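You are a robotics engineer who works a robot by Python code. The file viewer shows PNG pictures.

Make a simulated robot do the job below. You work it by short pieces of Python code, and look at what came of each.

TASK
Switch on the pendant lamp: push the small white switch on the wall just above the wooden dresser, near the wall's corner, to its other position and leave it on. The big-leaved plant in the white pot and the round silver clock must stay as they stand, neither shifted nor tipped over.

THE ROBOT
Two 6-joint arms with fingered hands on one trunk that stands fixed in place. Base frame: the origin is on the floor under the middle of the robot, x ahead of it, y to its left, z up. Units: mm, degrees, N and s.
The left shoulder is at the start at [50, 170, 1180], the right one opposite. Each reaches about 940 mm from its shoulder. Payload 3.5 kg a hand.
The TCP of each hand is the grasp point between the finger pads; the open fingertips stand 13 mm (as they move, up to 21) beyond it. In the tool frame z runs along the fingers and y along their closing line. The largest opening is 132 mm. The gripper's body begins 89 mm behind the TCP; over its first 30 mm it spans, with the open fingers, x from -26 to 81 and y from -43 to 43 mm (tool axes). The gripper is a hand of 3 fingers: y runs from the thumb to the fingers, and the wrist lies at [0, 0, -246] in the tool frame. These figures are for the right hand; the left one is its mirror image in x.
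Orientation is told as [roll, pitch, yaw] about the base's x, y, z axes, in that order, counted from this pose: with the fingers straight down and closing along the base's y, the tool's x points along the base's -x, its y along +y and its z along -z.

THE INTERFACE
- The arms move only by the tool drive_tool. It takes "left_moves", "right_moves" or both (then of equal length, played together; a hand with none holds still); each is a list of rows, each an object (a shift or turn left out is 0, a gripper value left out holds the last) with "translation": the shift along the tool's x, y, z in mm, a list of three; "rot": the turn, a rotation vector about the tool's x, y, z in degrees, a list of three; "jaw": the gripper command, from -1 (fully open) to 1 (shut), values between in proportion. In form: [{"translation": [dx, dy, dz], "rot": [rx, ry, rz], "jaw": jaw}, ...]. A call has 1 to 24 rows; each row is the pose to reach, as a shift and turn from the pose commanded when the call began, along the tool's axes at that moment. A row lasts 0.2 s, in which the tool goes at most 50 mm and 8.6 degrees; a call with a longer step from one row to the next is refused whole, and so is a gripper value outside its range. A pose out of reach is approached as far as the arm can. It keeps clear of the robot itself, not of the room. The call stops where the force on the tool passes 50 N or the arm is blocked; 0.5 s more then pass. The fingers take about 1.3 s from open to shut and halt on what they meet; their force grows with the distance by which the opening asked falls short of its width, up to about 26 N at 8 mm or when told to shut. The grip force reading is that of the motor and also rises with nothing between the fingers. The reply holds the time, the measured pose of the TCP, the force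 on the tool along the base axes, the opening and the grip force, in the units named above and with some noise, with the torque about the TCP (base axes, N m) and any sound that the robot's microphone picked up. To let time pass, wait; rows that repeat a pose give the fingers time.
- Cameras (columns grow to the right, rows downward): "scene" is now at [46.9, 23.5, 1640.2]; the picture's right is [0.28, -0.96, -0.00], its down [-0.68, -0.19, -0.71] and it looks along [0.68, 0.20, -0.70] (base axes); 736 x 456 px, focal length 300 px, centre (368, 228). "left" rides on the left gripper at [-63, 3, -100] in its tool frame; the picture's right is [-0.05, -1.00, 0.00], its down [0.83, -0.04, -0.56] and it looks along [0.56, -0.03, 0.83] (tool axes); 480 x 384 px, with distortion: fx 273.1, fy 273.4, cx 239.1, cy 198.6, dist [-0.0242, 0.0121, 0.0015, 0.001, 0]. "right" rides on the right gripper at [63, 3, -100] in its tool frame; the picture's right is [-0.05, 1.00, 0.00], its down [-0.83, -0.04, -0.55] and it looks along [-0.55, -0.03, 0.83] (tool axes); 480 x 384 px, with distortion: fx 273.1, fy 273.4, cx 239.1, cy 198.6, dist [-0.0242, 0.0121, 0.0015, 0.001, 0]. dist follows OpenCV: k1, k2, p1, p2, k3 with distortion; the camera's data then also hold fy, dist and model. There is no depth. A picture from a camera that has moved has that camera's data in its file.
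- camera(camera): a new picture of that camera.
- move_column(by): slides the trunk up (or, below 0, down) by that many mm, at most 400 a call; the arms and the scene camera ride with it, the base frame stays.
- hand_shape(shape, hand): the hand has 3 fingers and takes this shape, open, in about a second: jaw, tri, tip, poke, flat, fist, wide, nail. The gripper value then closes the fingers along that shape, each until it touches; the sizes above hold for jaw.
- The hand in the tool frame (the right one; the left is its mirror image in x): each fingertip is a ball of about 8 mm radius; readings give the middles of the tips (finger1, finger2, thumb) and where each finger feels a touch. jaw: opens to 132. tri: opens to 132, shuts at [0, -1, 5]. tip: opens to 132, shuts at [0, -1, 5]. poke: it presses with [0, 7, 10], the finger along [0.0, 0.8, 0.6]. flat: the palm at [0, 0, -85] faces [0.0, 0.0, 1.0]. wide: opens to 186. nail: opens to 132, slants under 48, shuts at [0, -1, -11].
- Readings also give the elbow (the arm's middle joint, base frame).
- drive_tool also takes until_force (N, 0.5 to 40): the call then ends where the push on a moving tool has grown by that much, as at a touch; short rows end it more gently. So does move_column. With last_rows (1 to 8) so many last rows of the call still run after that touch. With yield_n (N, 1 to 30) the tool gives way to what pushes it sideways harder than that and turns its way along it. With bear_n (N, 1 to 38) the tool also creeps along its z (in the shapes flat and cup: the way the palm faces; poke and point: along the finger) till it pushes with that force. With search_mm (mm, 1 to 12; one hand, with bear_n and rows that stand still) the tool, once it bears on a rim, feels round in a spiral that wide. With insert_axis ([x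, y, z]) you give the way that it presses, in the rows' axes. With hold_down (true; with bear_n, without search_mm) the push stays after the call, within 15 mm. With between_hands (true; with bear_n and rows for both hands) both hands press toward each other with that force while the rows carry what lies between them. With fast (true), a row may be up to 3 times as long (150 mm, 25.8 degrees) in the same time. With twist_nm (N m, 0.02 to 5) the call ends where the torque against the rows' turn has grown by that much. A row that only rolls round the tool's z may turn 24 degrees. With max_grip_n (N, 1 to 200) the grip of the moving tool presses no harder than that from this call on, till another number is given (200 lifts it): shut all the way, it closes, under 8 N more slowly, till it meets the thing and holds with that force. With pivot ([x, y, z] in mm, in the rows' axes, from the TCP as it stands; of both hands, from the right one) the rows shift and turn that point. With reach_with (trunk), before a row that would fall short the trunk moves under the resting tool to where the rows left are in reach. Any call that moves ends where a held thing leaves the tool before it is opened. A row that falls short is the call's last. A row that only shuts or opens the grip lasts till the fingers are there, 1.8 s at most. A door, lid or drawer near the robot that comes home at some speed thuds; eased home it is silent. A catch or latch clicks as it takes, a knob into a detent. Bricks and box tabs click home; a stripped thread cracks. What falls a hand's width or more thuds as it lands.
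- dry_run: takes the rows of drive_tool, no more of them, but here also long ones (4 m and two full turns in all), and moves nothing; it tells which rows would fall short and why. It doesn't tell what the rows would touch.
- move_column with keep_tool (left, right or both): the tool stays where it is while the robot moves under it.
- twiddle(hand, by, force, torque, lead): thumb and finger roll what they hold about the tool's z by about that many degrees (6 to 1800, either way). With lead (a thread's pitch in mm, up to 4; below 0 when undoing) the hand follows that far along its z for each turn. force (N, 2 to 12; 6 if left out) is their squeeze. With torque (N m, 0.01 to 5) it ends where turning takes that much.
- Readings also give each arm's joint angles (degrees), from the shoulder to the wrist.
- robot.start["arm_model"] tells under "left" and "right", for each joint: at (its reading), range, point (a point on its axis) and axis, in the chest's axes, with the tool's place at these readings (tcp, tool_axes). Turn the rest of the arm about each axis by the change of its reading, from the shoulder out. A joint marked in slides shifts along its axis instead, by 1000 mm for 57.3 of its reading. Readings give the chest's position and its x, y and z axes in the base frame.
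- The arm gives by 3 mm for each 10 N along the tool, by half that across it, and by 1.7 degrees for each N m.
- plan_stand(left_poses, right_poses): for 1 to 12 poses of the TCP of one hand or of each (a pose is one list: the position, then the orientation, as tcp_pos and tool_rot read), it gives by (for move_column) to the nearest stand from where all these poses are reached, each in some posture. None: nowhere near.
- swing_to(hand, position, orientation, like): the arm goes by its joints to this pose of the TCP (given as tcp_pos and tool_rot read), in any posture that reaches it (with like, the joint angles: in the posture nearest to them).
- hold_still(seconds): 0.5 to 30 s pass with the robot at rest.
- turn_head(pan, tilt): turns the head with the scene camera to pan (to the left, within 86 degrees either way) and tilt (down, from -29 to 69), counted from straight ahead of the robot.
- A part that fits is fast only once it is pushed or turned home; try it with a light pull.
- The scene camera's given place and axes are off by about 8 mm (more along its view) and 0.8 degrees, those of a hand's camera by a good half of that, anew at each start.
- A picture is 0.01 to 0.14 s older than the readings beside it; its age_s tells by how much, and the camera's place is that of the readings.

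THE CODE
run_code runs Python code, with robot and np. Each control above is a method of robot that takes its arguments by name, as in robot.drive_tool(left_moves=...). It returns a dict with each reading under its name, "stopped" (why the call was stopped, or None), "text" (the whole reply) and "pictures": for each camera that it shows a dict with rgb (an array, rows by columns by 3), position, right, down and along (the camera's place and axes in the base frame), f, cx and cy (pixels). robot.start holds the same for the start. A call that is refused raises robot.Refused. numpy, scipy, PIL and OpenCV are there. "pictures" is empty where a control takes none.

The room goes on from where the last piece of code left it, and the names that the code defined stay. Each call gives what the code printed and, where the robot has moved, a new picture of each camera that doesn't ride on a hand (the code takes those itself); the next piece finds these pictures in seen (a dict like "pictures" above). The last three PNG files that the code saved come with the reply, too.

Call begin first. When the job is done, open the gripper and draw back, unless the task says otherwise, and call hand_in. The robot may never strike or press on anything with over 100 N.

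Request:
begin()

```text
The code runs in /workdir/runs/start0.
time: 0.0
left_tcp_pos: [554.4, -21.8, 1182.4]
left_tool_rot: [0.1, 0.0, 0.1]
left_ft_force: [0.0, -0.2, -0.2]
left_wrist_torque: [0.01, 0.03, 0.02]
left_gripper_width: 131.9
left_grip_force: 0.1
left_shape: jaw
left_fingertips: [[-12.1, 74.0, 4.1], [12.4, 73.1, 5.0], [-0.1, -74.5, 4.2]]
left_joint angles: [-20.8, 114.6, 0.0, 9.8, 0.0, -114.6, 110.8]
left_elbow: [465.6, 12.7, 1384.9]
right_tcp_pos: [456.4, -473.1, 1161.3]
right_tool_rot: [0.1, 0.1, 0.0]
right_ft_force: [0.2, 0.3, 0.4]
right_wrist_torque: [0.01, -0.05, 0.02]
right_gripper_width: 132.2
right_grip_force: 0.0
right_shape: jaw
right_fingertips: [[12.1, 73.9, 4.8], [-12.1, 74.5, 4.9], [0.3, -75.1, 4.6]]
right_joint angles: [36.9, 113.9, 0.0, 7.7, 0.0, -113.9, -126.9]
right_elbow: [379.2, -420.9, 1361.3]
trunk travel left (down, up): [-665.0, 45.0]
chest position: [1.0, -1.1, 1183.4]
chest axes: [[1.0, 0.0004, -0.0008], [-0.0004, 1.0, 0.0006], [0.0008, -0.0006, 1.0]]
head pan, tilt: [16.0, 44.8]
at 0 s; pictures: scene
```

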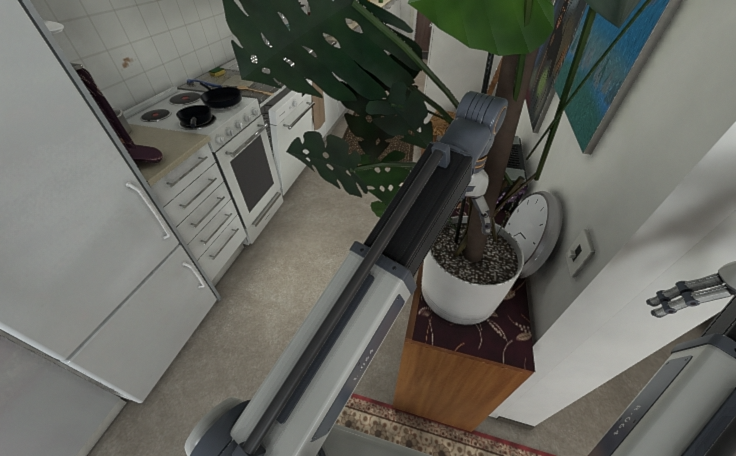

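```python
import json
from PIL import Image
print({k:(v if k not in('pictures',) else None) for k,v in robot.start.items()})
def save(p,name,scale=1,crop=None):
    im=Image.fromarray(p['rgb'].astype(np.uint8))
    if crop: im=im.crop(crop)
    if scale!=1: im=im.resize((int(im.width*scale),int(im.height*scale)),Image.BICUBIC)
    im.save(name)
pics={}
for c in ['scene','left','right']:
    r=robot.camera(camera=c); p=r['pictures'][c]; pics[c]=p
    print(c,{k:v for k,v in p.items() if k!='rgb'})
save(pics['scene'],'s.png',4,(480,150,736,400)); save(pics['left'],'l.png',2); save(pics['right'],'r.png',2)
```

```text
{'stopped': None, 'text': 'time: 0.0\nleft_tcp_pos: [554.4, -21.8, 1182.4]\nleft_tool_rot: [0.1, 0.0, 0.1]\nleft_ft_force: [0.0, -0.2, -0.2]\nleft_wrist_torque: [0.01, 0.03, 0.02]\nleft_gripper_width: 131.9\nleft_grip_force: 0.1\nleft_shape: jaw\nleft_fingertips: [[-12.1, 74.0, 4.1], [12.4, 73.1, 5.0], [-0.1, -74.5, 4.2]]\nleft_joint angles: [-20.8, 114.6, 0.0, 9.8, 0.0, -114.6, 110.8]\nleft_elbow: [465.6, 12.7, 1384.9]\nright_tcp_pos: [456.4, -473.1, 1161.3]\nright_tool_rot: [0.1, 0.1, 0.0]\nright_ft_force: [0.2, 0.3, 0.4]\nright_wrist_torque: [0.01, -0.05, 0.02]\nright_gripper_width: 132.2\nright_grip_force: 0.0\nright_shape: jaw\nright_fingertips: [[12.1, 73.9, 4.8], [-12.1, 74.5, 4.9], [0.3, -75.1, 4.6]]\nright_joint angles: [36.9, 113.9, 0.0, 7.7, 0.0, -113.9, -126.9]\nright_elbow: [379.2, -420.9, 1361.3]\ntrunk travel left (down, up): [-665.0, 45.0]\nchest position: [1.0, -1.1, 1183.4]\nchest axes: [[1.0, 0.0004, -0.0008], [-0.0004, 1.0, 0.0006], [0.0008, -0.0006, 1.0]]\nhead pan, tilt: [16.0, 44.8]', 'time': 0.0, 'left_tcp_pos': [554.4, -21.8, 1182.4], 'left_tool_rot': [0.1, 0.0, 0.1], 'left_ft_force': [0.0, -0.2, -0.2], 'left_wrist_torque': [0.01, 0.03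, 0.02], 'left_gripper_width': 131.9, 'left_grip_force': 0.1, 'left_shape': 'jaw', 'left_fingertips': [[-12.1, 74.0, 4.1], [12.4, 73.1, 5.0], [-0.1, -74.5, 4.2]], 'left_joint angles': [-20.8, 114.6, 0.0, 9.8, 0.0, -114.6, 110.8], 'left_elbow': [465.6, 12.7, 1384.9], 'right_tcp_pos': [456.4, -473.1, 1161.3], 'right_tool_rot': [0.1, 0.1, 0.0], 'right_ft_force': [0.2, 0.3, 0.4], 'right_wrist_torque': [0.01, -0.05, 0.02], 'right_gripper_width': 132.2, 'right_grip_force': 0.0, 'right_shape': 'jaw', 'right_fingertips': [[12.1, 73.9, 4.8], [-12.1, 74.5, 4.9], [0.3, -75.1, 4.6]], 'right_joint angles': [36.9, 113.9, 0.0, 7.7, 0.0, -113.9, -126.9], 'right_elbow': [379.2, -420.9, 1361.3], 'trunk travel left (down, up)': [-665.0, 45.0], 'chest position': [1.0, -1.1, 1183.4], 'chest axes': [[1.0, 0.0004, -0.0008], [-0.0004, 1.0, 0.0006], [0.0008, -0.0006, 1.0]], 'head pan, tilt': [16.0, 44.8], 'pictures': None, 'arm_model': {'left': {'at': [-20.83, 114.56, 0.0, 9.83, 0.0, -114.56, 110.85], 'range': [[-107.0, 107.0], [38.0, 138.0], [0.0, 0.0], [0.0, 16.0], [-164.0, 164.0], [-115.0, 115.0], [-172.0, 172.0]], 'point': [[49.1, 170.6, -133.3], [49.0, 170.7, -3.3], [304.0, 73.8, 121.7], [466.7, 11.9, 201.5], [466.7, 11.9, 201.5], [551.7, -20.4, 243.1], [551.7, -20.4, 178.1]], 'axis': [[-0.0008, 0.0006, 1.0], [-0.3555, -0.9347, 0.0003], [0.0, 0.0, 0.0], [0.8497, -0.3231, 0.4166], [-0.8497, 0.3231, -0.4166], [-0.3555, -0.9347, 0.0003], [-0.0009, 0.0006, 1.0]], 'slides': [False, False, False, True, False, False, False], 'tcp': [551.9, -20.6, -3.2], 'tool_axes': [[-1.0, -0.0004, -0.0009], [-0.0004, 1.0, -0.0006], [0.0009, -0.0006, -1.0]]}, 'right': {'at': [36.87, 113.9, 0.0, 7.66, 0.01, -113.89, -126.88], 'range': [[-107.0, 107.0], [38.0, 138.0], [0.0, 0.0], [0.0, 16.0], [-164.0, 164.0], [-115.0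, 115.0], [-172.0, 172.0]], 'point': [[49.1, -169.4, -133.1], [49.0, -169.3, -3.1], [268.4, -333.8, 118.7], [380.7, -418.0, 181.2], [380.7, -418.0, 181.2], [453.8, -472.8, 221.8], [453.9, -472.9, 156.8]], 'axis': [[0.0008, -0.0006, -1.0], [-0.6, -0.8, 0.0], [0.0, 0.0, 0.0], [0.7311, -0.5482, 0.4061], [0.7311, -0.5482, 0.4061], [-0.5999, -0.8001, -0.0001], [0.001, -0.0007, -1.0]], 'slides': [False, False, False, True, False, False, False], 'tcp': [454.1, -473.0, -24.6], 'tool_axes': [[-1.0, -0.0003, -0.001], [-0.0003, 1.0, -0.0007], [0.001, -0.0007, -1.0]]}}}
scene {'position': array([  46.9,   23.5, 1640.2]), 'right': array([ 2.753e-01, -9.613e-01, -8.000e-04]), 'down': array([-0.6774, -0.1934, -0.7097]), 'along': array([ 0.6821,  0.196 , -0.7045]), 'f': 299.6, 'cx': 368.0, 'cy': 228.0, 'age_s': 0.109}
left {'position': array([ 615.8,  -18.8, 1282.3]), 'right': array([ 0.0521, -0.9986, -0.0013]), 'down': array([-0.8307, -0.0441,  0.5548]), 'along': array([-0.5542, -0.0278, -0.8319]), 'f': 273.1, 'cx': 239.1, 'cy': 198.6, 'fy': 273.4, 'dist': array([-0.0242,  0.0121,  0.0015,  0.001 ,  0.    ]), 'model': 'radial', 'age_s': 0.099}
right {'position': array([ 392.8, -471.8, 1260.7]), 'right': array([0.0506, 0.9987, 0.0014]), 'down': array([ 0.8306, -0.0429,  0.5552]), 'along': array([ 0.5546, -0.0268, -0.8317]), 'f': 273.1, 'cx': 239.1, 'cy': 198.6, 'fy': 273.4, 'dist': array([-0.0242,  0.0121,  0.0015,  0.001 ,  0.    ]), 'model': 'radial', 'age_s': 0.094}
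at 0 s; pictures: s.png, l.png, r.png
```

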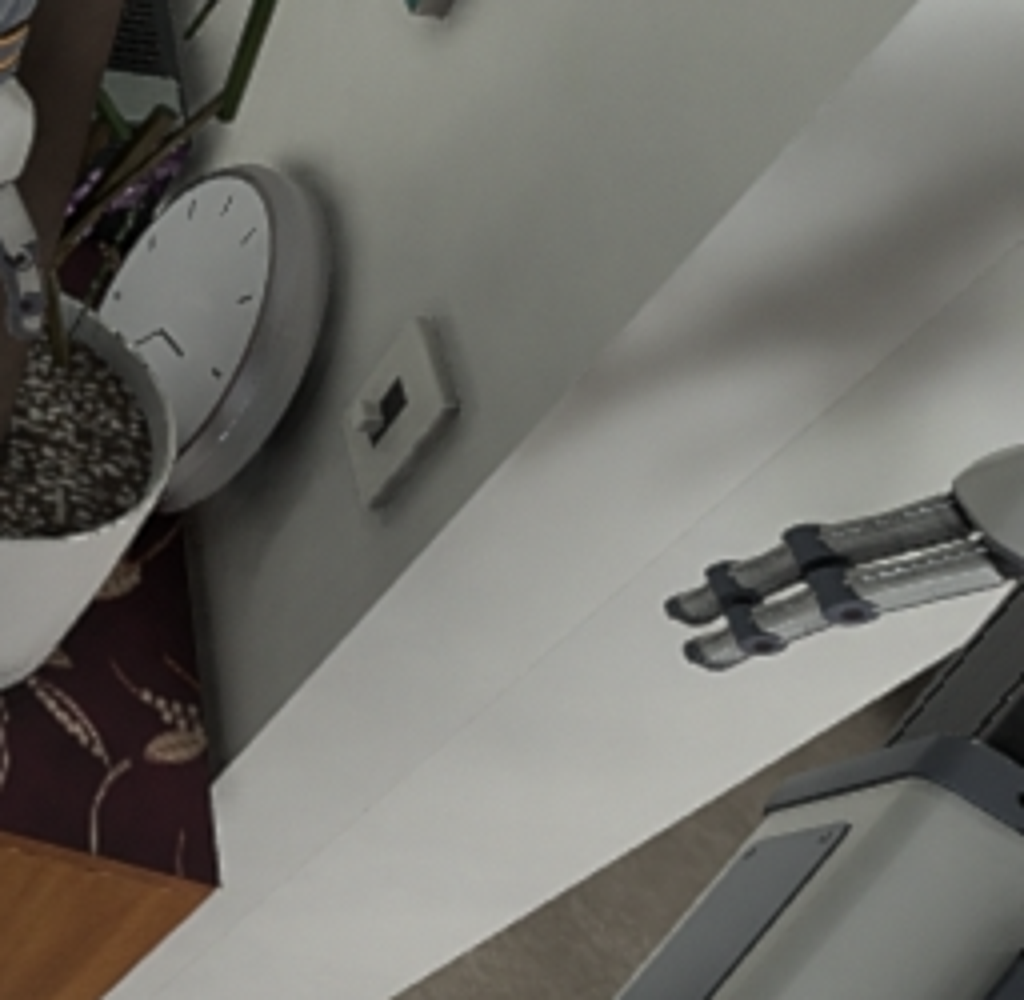

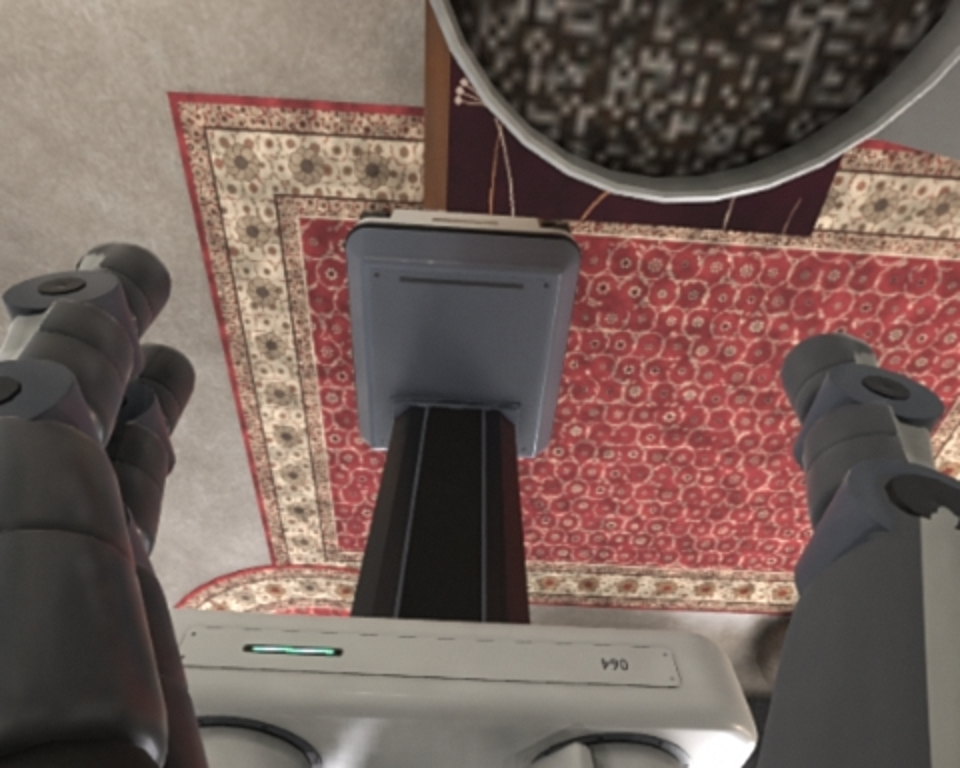

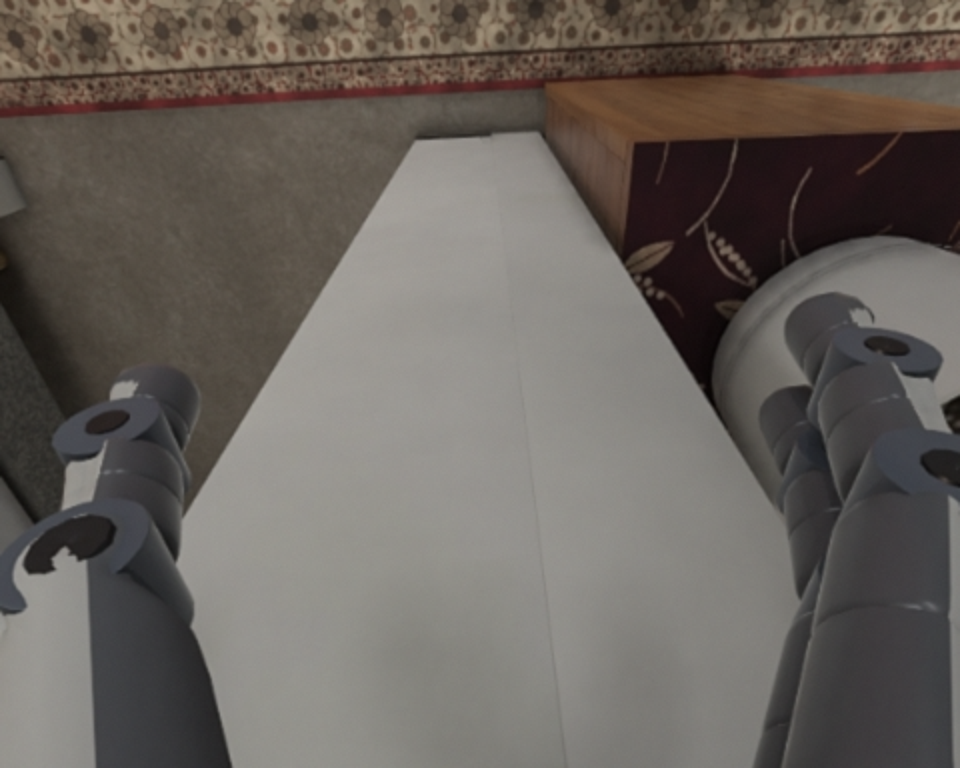

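```python
views={}
for nm,(pa,ti) in {'a':(-25,42),'b':(-10,0),'c':(30,-15)}.items():
    r=robot.turn_head(pan=pa,tilt=ti)
    p=robot.camera(camera='scene')['pictures']['scene']; views[nm]=p
    print({k:v for k,v in p.items() if k!='rgb'})
    save(p,nm+'.png',2)
```

```text
{'position': array([  44.3,  -39.5, 1644.6]), 'right': array([-4.211e-01, -9.070e-01, -2.000e-04]), 'down': array([-0.6069,  0.282 , -0.743 ]), 'along': array([ 0.674 , -0.3128, -0.6693]), 'f': 299.6, 'cx': 368.0, 'cy': 228.0, 'age_s': 0.086}
{'position': array([  60.4,  -18.6, 1718.1]), 'right': array([-1.745e-01, -9.847e-01, -5.000e-04]), 'down': array([-1.4e-03,  7.0e-04, -1.0e+00]), 'along': array([ 0.9847, -0.1745, -0.0015]), 'f': 299.6, 'cx': 368.0, 'cy': 228.0, 'age_s': 0.107}
{'position': array([  40. ,   44.1, 1743.4]), 'right': array([ 0.4986, -0.8669, -0.0009]), 'down': array([ 0.2236,  0.1296, -0.966 ]), 'along': array([0.8375, 0.4814, 0.2584]), 'f': 299.6, 'cx': 368.0, 'cy': 228.0, 'age_s': 0.107}
at 4 s; pictures: scene, a.png, b.png, c.png
```

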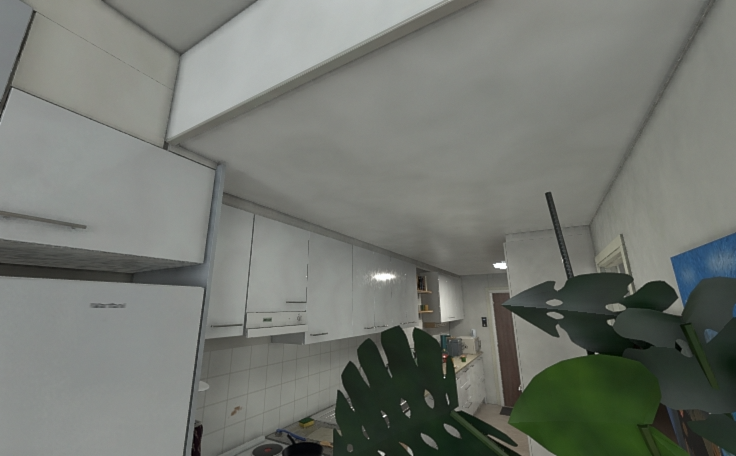

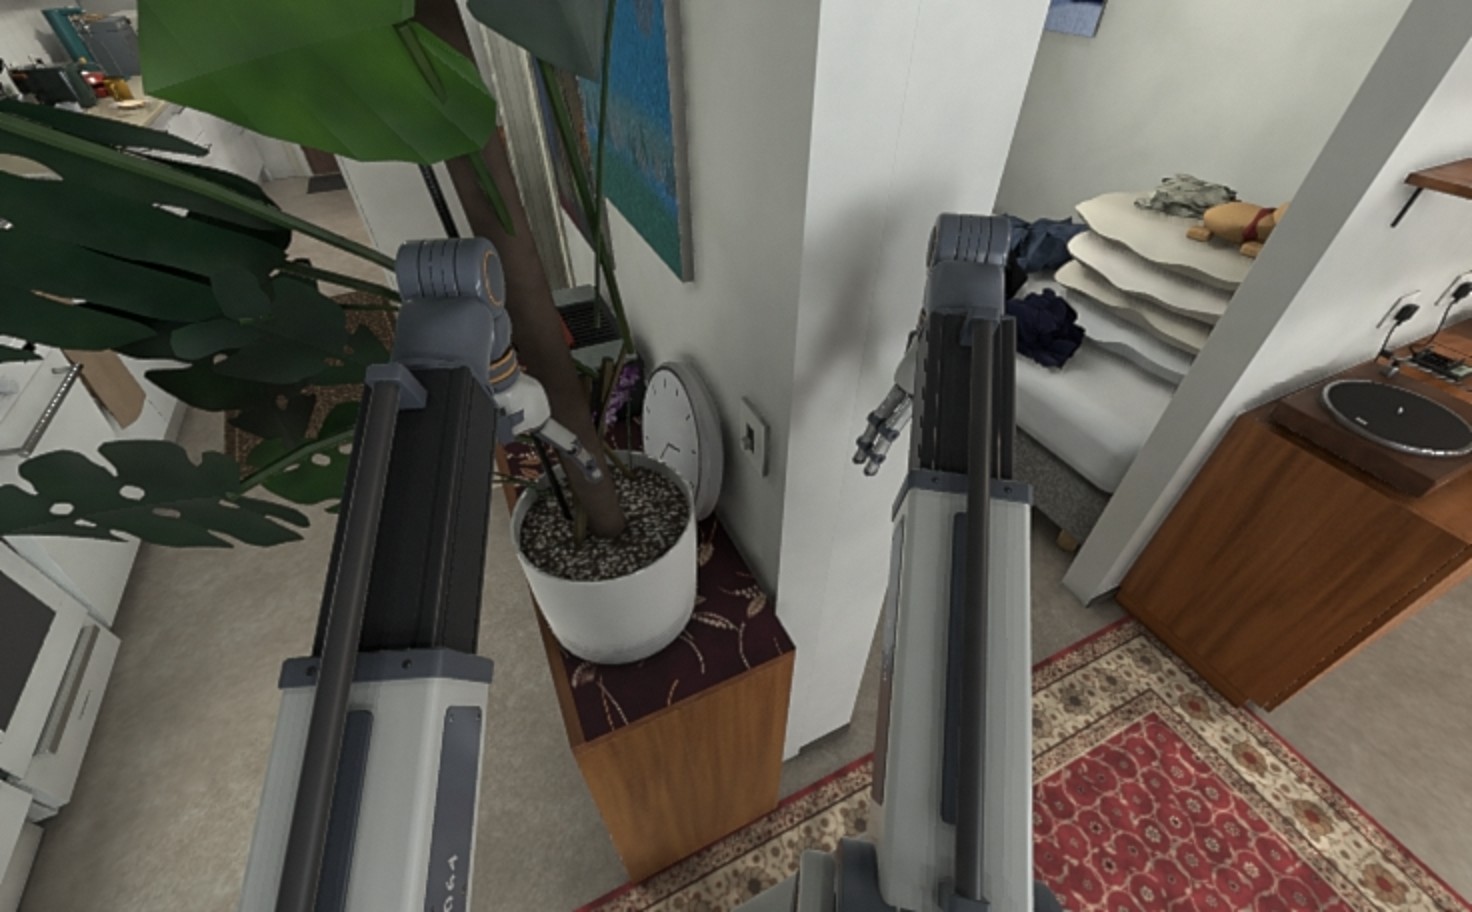

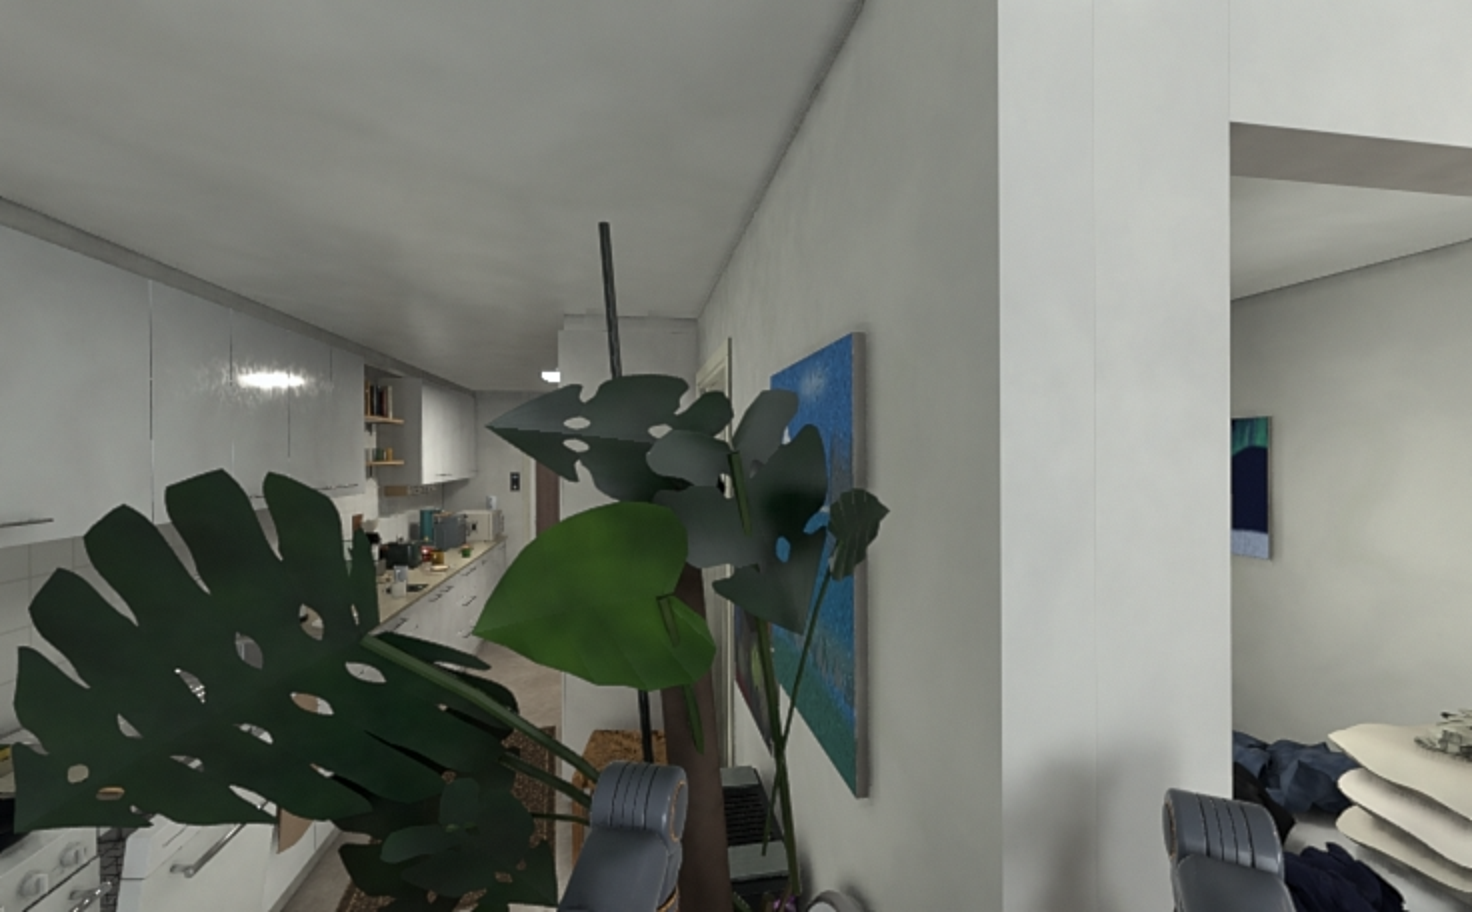

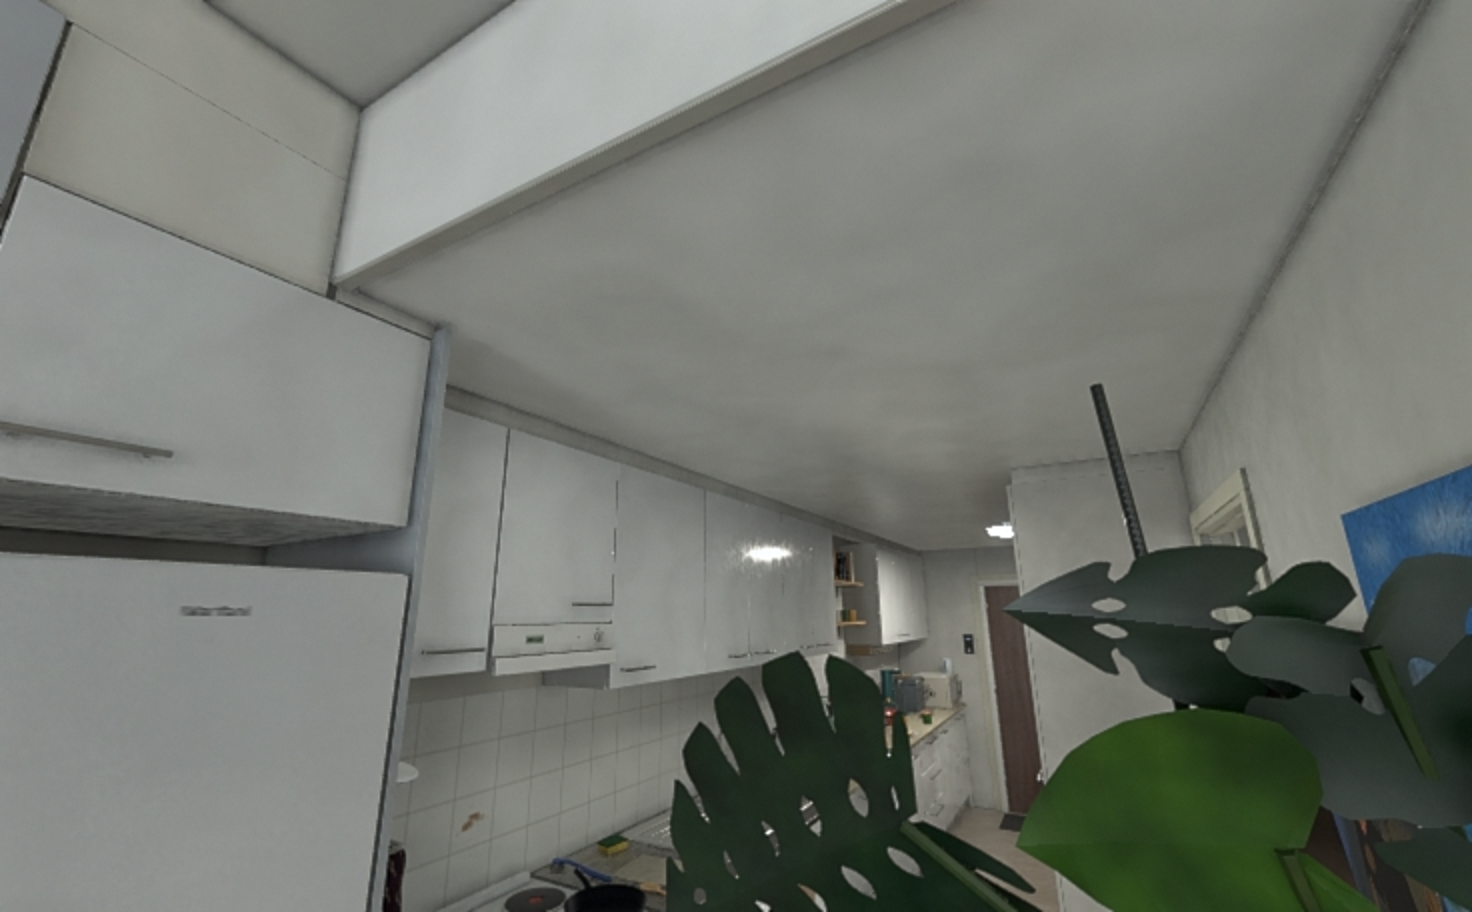

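```python
import cv2
def ray(p,u,v):
    if 'dist' in p:
        K=np.array([[p['f'],0,p['cx']],[0,p['fy'],p['cy']],[0,0,1]])
        x,y=cv2.undistortPoints(np.array([[[u,v]]],float),K,np.array(p['dist']))[0,0]
    else:
        x=(u-p['cx'])/p['f']; y=(v-p['cy'])/p['f']
    d=x*np.array(p['right'])+y*np.array(p['down'])+np.array(p['along'])
    return np.array(p['position'],float),d/np.linalg.norm(d)
def onplane(p,u,v,n,c):
    o,d=ray(p,u,v); n=np.array(n,float); return o+d*(c-o@n)/(d@n)
def tri(*obs):
    A=np.zeros((3,3));b=np.zeros(3);R=[]
    for p,u,v in obs:
        o,d=ray(p,u,v);M=np.eye(3)-np.outer(d,d);A+=M;b+=M@o;R.append((o,M))
    X=np.linalg.solve(A,b);return X.round(1),[round(float(np.linalg.norm(M@(X-o))),1) for o,M in R]
def proj(p,X):
    X=np.atleast_2d(X)-p['position']; z=X@p['along']; x=X@p['right']/z; y=X@p['down']/z
    if 'dist' in p:
        k1,k2,p1,p2,k3=p['dist']; r2=x*x+y*y; f=1+k1*r2+k2*r2*r2
        x,y=x*f+2*p1*x*y+p2*(r2+2*x*x), y*f+p1*(r2+2*y*y)+2*p2*x*y
    return np.stack([p['cx']+p['f']*x,p['cy']+p.get('fy',p['f'])*y],1)
R=pics['right'];L=pics['left'];A=views['a'];S=pics['scene']
print('wall base',onplane(R,208,70,[0,0,1],0),onplane(R,271,66,[0,0,1],0),onplane(A,425,361,[0,0,1],0))
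print('dresser corner',tri((R,317,71),(A,397,324),(S,534,371),(L,406,117)))
print('dresser corner 2',tri((A,286,373),(S,405,338),(L,212,104)))
print('switch',tri((A,373,219),(S,572,254)))
for nm,(pa,ti) in {'d':(85,-5),'e':(-85,-5)}.items():
    r=robot.turn_head(pan=pa,tilt=ti)
    p=robot.camera(camera='scene')['pictures']['scene']; views[nm]=p
    save(p,nm+'.png',1.5)
```

```text
wall base [ 571.43435469 -611.3517766     0.        ] [ 569.66322722 -344.52596855    0.        ] [ 578.35757383 -632.33016757    0.        ]
dresser corner (array([ 474.8, -342.3,  761. ]), [1.4, 2.9, 5.3, 3.9])
dresser corner 2 (array([475.8,  26.2, 751.3]), [3.4, 3.3, 0.3])
switch (array([ 729. , -376. ,  996.6]), [1.0, 1.0])
at 9 s; pictures: scene, d.png, e.png
```

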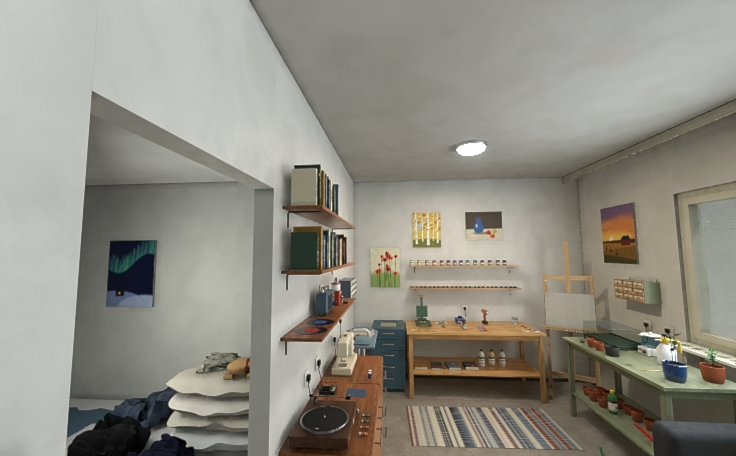

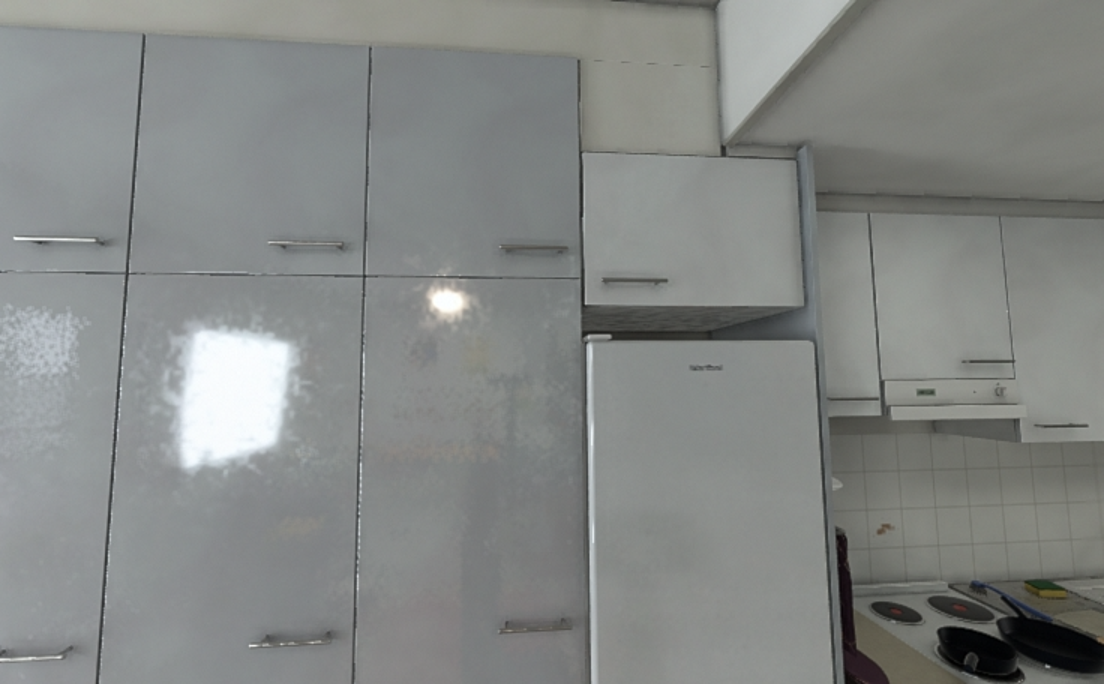

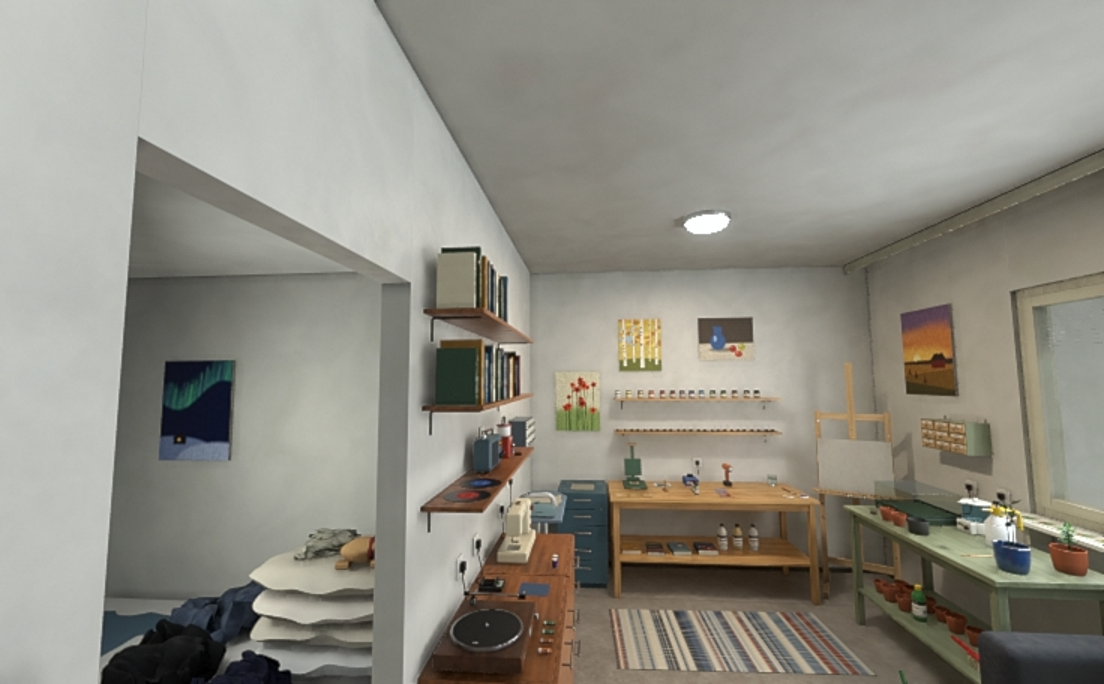

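```python
r=robot.turn_head(pan=-20,tilt=42)
ims=[]
for i in range(6):
    p=robot.camera(camera='scene')['pictures']['scene']; ims.append(p['rgb'].astype(float))
p=dict(p); p['rgb']=np.mean(ims,0); views['f']=p
save(p,'f.png',5,(250,130,450,350))
print({k:v for k,v in p.items() if k!='rgb'})
for u,v in [(373,219),(372,198),(384,214),(383,238)]:
    print(onplane(A,u,v,[0,1,0],-345))
print(onplane(S,572,254,[0,1,0],-330))
save(S,'s.png',5,(400,150,620,380))
```

```text
{'position': array([  47.2,  -32.4, 1644.4]), 'right': array([-3.438e-01, -9.391e-01, -3.000e-04]), 'down': array([-0.6298,  0.2308, -0.7417]), 'along': array([ 0.6965, -0.2548, -0.6708]), 'f': 299.6, 'cx': 368.0, 'cy': 228.0, 'age_s': 0.109}
[ 666.54920794 -345.         1057.05928042]
[ 675.07102911 -345.         1129.961779  ]
[ 599.0330356  -345.         1126.81274549]
[ 598.42472196 -345.         1036.65348332]
[ 649.84958894 -330.         1070.07141112]
at 11 s; pictures: scene, f.png, s.png
```

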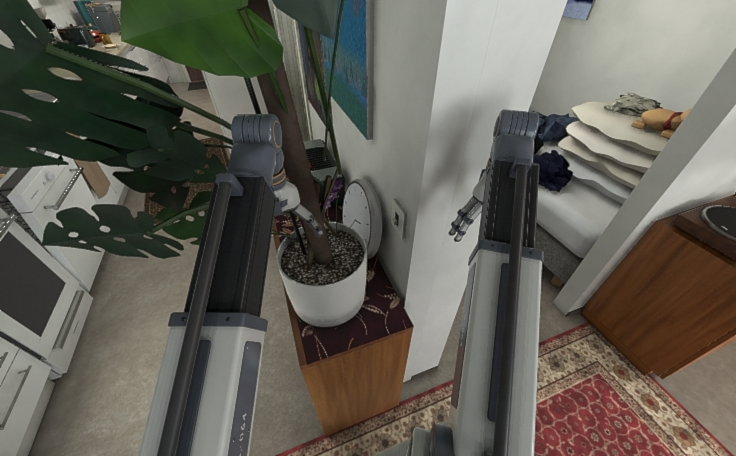

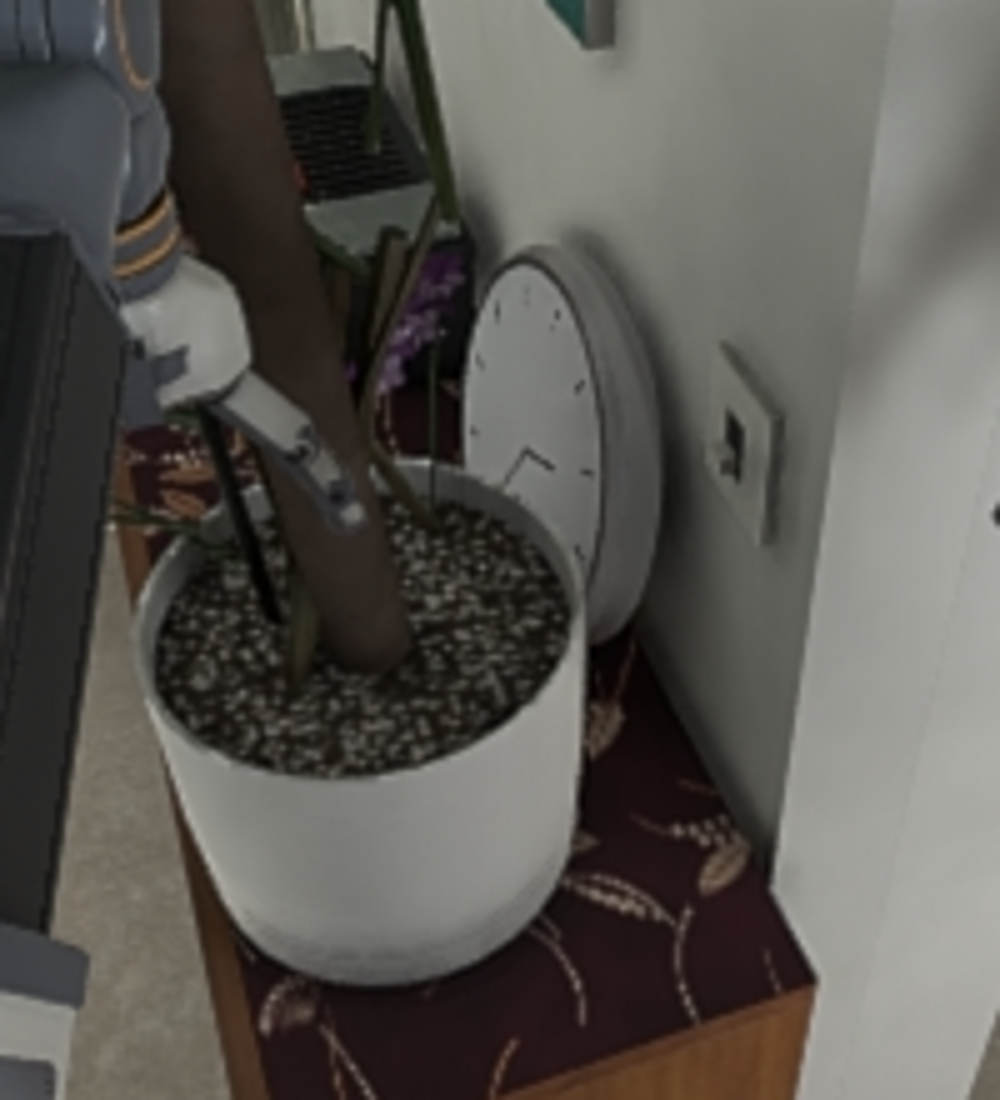

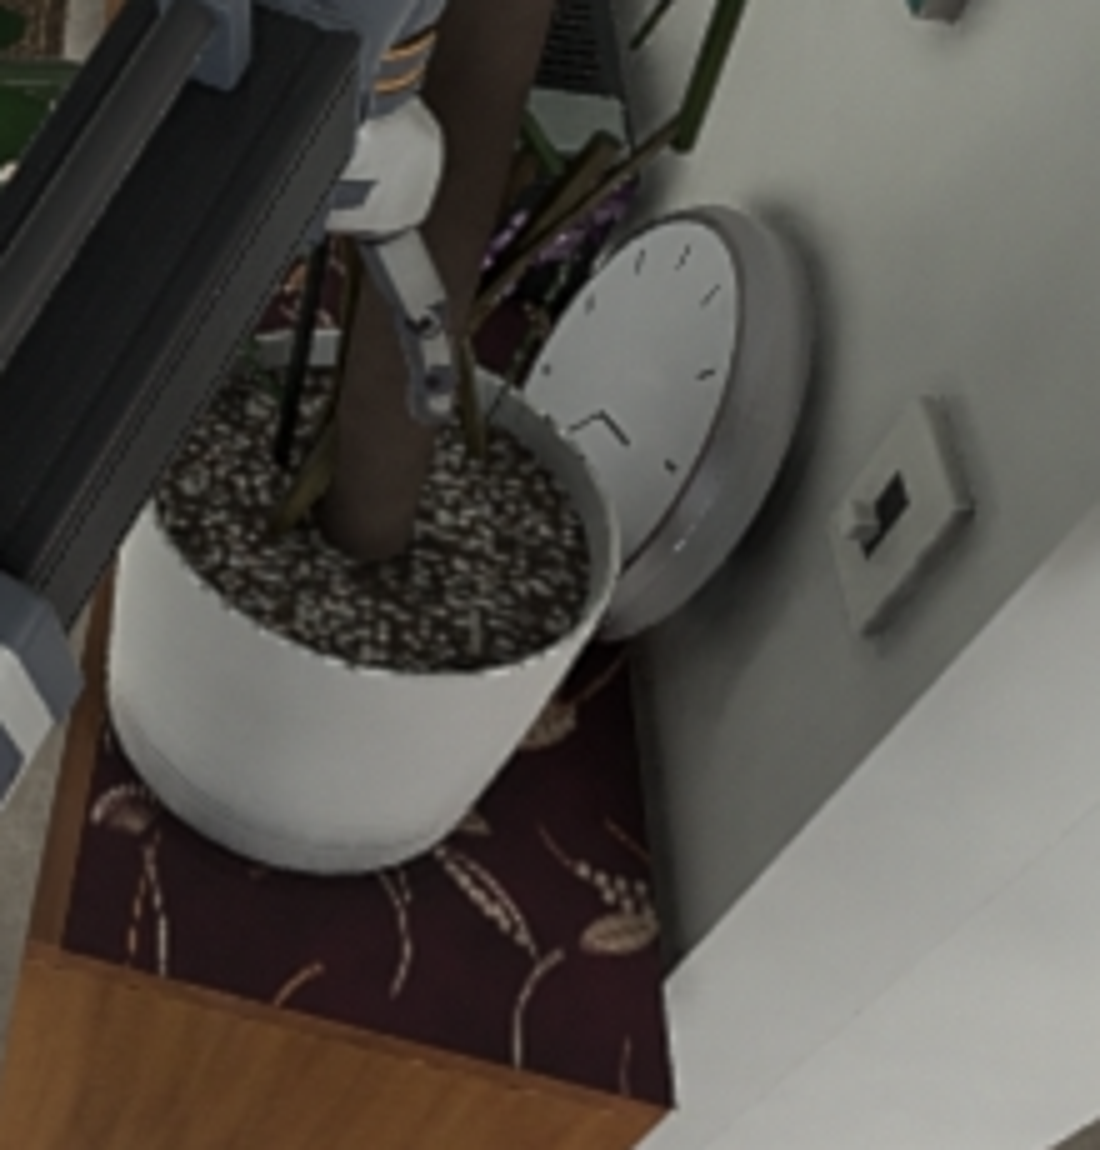

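```python
from scipy.optimize import least_squares
F=views['f']
obs=[(F,250+u/5,130+v/5) for u,v in [(137,625),(200,745),(330,780),(480,745),(583,600),(520,490),(420,462)]]
obs+=[(L,u/2,v/2) for u,v in [(432,10),(500,120),(600,185),(700,200),(830,160),(950,60)]]
obs+=[(S,400+u/5,150+v/5) for u,v in [(170,540),(260,630),(420,675),(560,645),(620,550),(560,420)]]
def res(q):
    return [np.linalg.norm(onplane(p,u,v,[0,0,1],q[2])[:2]-q[:2])-q[3] for p,u,v in obs]
s=least_squares(res,[680,-130,980,130]);print(s.x,np.round(s.fun,1))
print('trunk base',onplane(F,250+365/5,130+650/5,[0,0,1],s.x[2]-20))
print('wall corner on dresser', onplane(F,250+772/5,130+885/5,[0,0,1],757),onplane(F,250+632/5,130+640/5,[0,0,1],757))
for u,v in [(718,345),(770,420),(762,545),(703,455)]: print(onplane(F,250+u/5,130+v/5,[0,1,0],-338))
print('clock',onplane(F,250+660/5,130+470/5,[0,1,0],-345),onplane(F,250+560/5,130+245/5,[0,1,0],-335))
print('painting corner',onplane(F,250+612/5,130+48/5,[0,1,0],-345))
```

```text
[ 681.15458374 -116.99983169  991.84918417  131.77341871] [-0.7  1.8  2.4  3.7  2.4  2.6 -4.4  0.4 -0.6 -1.6 -0.1  1.6  0.4 -0.3
  0.2 -4.6 -4.7 -1.9  3.5]
trunk base [ 657.78017074 -112.2975448   971.84918417]
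wall corner on dresser [ 547.69875668 -347.89986801  757.        ] [ 790.15251859 -339.705162    757.        ]
[ 669.78759312 -338.         1132.16592013]
[ 600.06550556 -338.         1130.6536647 ]
[ 594.19562212 -338.         1042.03623272]
[ 679.83213827 -338.         1041.11327406]
clock [ 760.77722776 -345.          959.75734834] [ 938.6044199  -335.         1036.98169459]
painting corner [ 861.70661843 -345.         1224.78119407]
at 11 s; pictures: none, as the robot has not moved
```

```python
from scipy.spatial.transform import Rotation as Rot
R0=np.diag([-1.,1,-1])
def rmat(rpy): return Rot.from_euler('xyz',rpy,degrees=True).as_matrix()@R0
def rpy(M): return Rot.from_matrix(M@R0.T).as_euler('xyz',degrees=True)
last=r
def show(r,h):
    print('stopped',r['stopped'],{k[len(h)+1:]:v for k,v in r.items() if k.startswith(h+'_')})
def rows_to(h,P,M=None,step=25,astep=5):
    p0=np.array(last[h+'_tcp_pos']);M0=rmat(last[h+'_tool_rot'])
    t=M0.T@(np.array(P,float)-p0); rv=np.zeros(3) if M is None else Rot.from_matrix(M0.T@M).as_rotvec(degrees=True)
    n=int(max(1,np.ceil(np.linalg.norm(t)/step),np.ceil(np.linalg.norm(rv)/astep)))
    return [{'translation':(t*i/n).tolist(),'rot':(rv*i/n).tolist()} for i in range(1,n+1)]
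def go(h,P,M=None,step=25,astep=5,**kw):
    global last
    last=robot.drive_tool(**{h+'_moves':rows_to(h,P,M,step,astep)},**kw); show(last,h); return last
def dry(h,P,M=None,step=25,astep=5):
    print(robot.dry_run(**{h+'_moves':rows_to(h,P,M,step,astep)})['text'])
B=views['b'];C=views['c']
print('leaf',tri((B,111,235),(C,397.5,326.5)),tri((B,62,252),(C,367,338)),tri((B,237,316),(C,510,421)))
dry('left',[450,40,1120])
go('left',[450,40,1120],step=15)
last=robot.hand_shape(shape='poke',hand='right'); print(last['text'])
save(robot.camera(camera='right')['pictures']['right'],'r.png',2)
```

```text
leaf (array([ 604.6,  302.5, 1707.5]), [1.1, 1.1]) (array([ 621.1,  381.5, 1680.7]), [1.8, 1.8]) (array([ 640.7,  120.8, 1560.2]), [3.4, 3.4])
every row is in reach
left fingertips at the last pose, as now bent (base frame): [[461.0, 114.0, 1111.0], [437.0, 114.0, 1111.0], [449.0, -35.0, 1112.0]]
stopped None {'tcp_pos': [449.2, 40.1, 1117.7], 'tool_rot': [0.2, 0.1, 0.1], 'ft_force': [-1.1, -0.8, -0.6], 'wrist_torque': [-0.02, 0.01, -0.03], 'gripper_width': 131.9, 'grip_force': 0.1, 'shape': 'jaw', 'fingertips': [[-12.1, 74.0, 4.1], [12.4, 73.1, 5.0], [-0.1, -74.5, 4.2]], 'joint angles': [-18.0, 113.3, 0.0, 2.1, 0.0, -113.3, 108.0], 'elbow': [360.3, 70.4, 1319.2]}
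time: 15.6
left_tcp_pos: [449.3, 40.1, 1117.9]
left_tool_rot: [0.2, 0.1, 0.1]
left_ft_force: [-0.3, -0.7, 1.2]
left_wrist_torque: [0.03, -0.02, 0.0]
left_gripper_width: 131.9
left_grip_force: 0.0
left_shape: jaw
left_fingertips: [[-12.1, 74.0, 4.1], [12.4, 73.1, 5.0], [-0.1, -74.5, 4.2]]
left_joint angles: [-18.0, 113.3, 0.0, 2.1, 0.0, -113.3, 108.0]
left_elbow: [360.3, 70.4, 1319.2]
right_tcp_pos: [456.2, -473.5, 1162.9]
right_tool_rot: [0.2, 0.2, 0.0]
right_ft_force: [-0.5, 0.1, 0.1]
right_wrist_torque: [-0.02, -0.01, 0.0]
right_gripper_width: 0.0
right_grip_force: 0.0
right_shape: poke
right_fingertips: [[11.7, 14.7, -18.3], [-11.9, 14.7, -18.4], [-0.6, 26.9, -13.7]]
right_joint angles: [36.9, 114.1, 0.0, 7.7, 0.0, -114.1, -126.9]
right_elbow: [383.3, -419.2, 1367.0]
trunk travel left (down, up): [-665.0, 45.0]
chest position: [0.8, -1.0, 1183.4]
chest axes: [[1.0, 0.0, -0.0007], [0.0, 1.0, 0.0005], [0.0007, -0.0005, 1.0]]
head pan, tilt: [-20.1, 42.1]
at 16 s; pictures: scene, r.png
```

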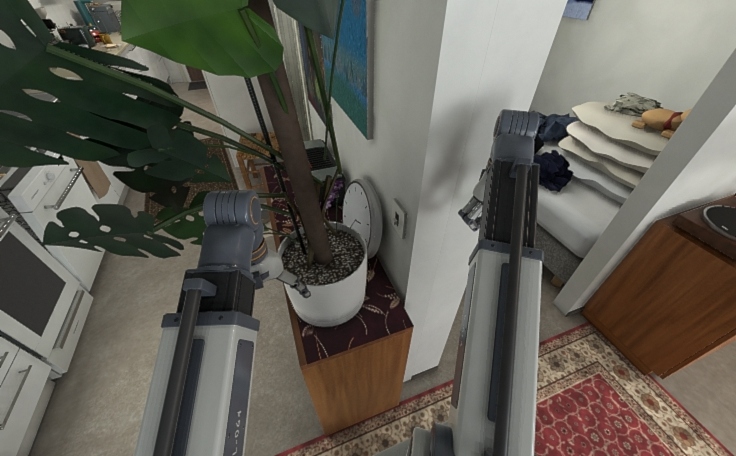

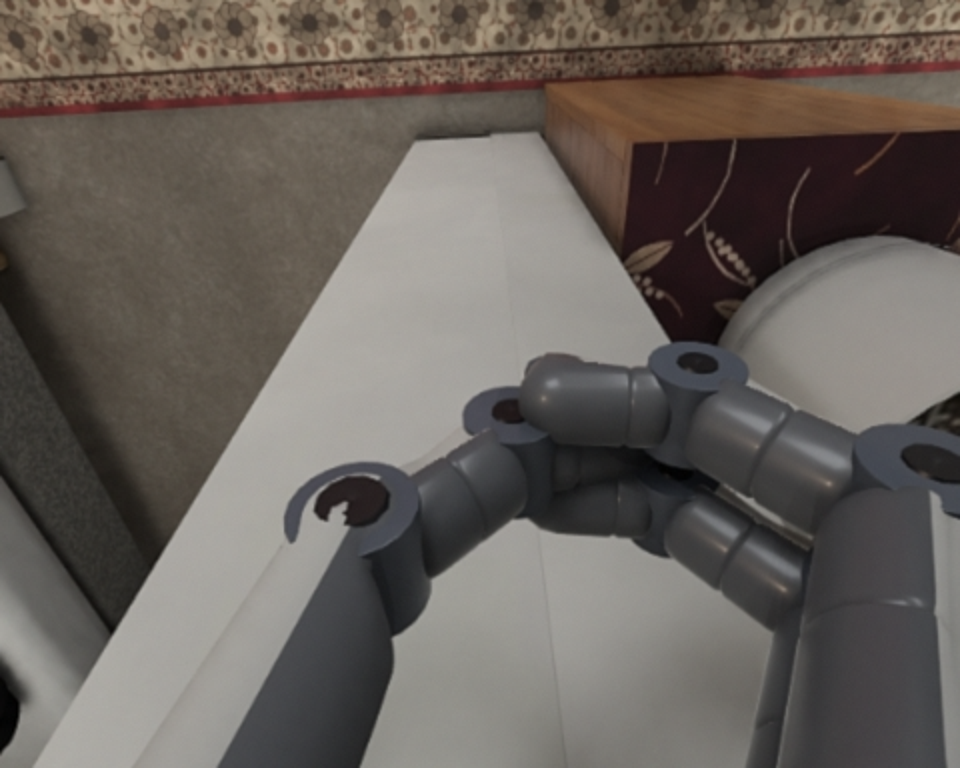

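```python
last=robot.hold_still(seconds=1.5); show(last,'right')
save(robot.camera(camera='right')['pictures']['right'],'r.png',2)
p=robot.camera(camera='scene')['pictures']['scene'];save(p,'s.png',8,(440,150,530,260))
```

```text
stopped None {'tcp_pos': [456.2, -473.5, 1162.8], 'tool_rot': [0.2, 0.2, 0.0], 'ft_force': [0.3, 0.4, -0.4], 'mean force': [0.04, -0.05, 0.23], 'wrist_torque': [-0.01, 0.01, -0.02], 'gripper_width': 0.0, 'grip_force': 0.0, 'shape': 'poke', 'fingertips': [[11.8, 16.5, -19.9], [-11.6, 17.1, -19.9], [0.3, 27.4, -16.1]], 'joint angles': [36.9, 114.1, 0.0, 7.7, 0.0, -114.1, -126.9], 'elbow': [383.3, -419.2, 1367.0]}
at 17 s; pictures: scene, r.png, s.png
```

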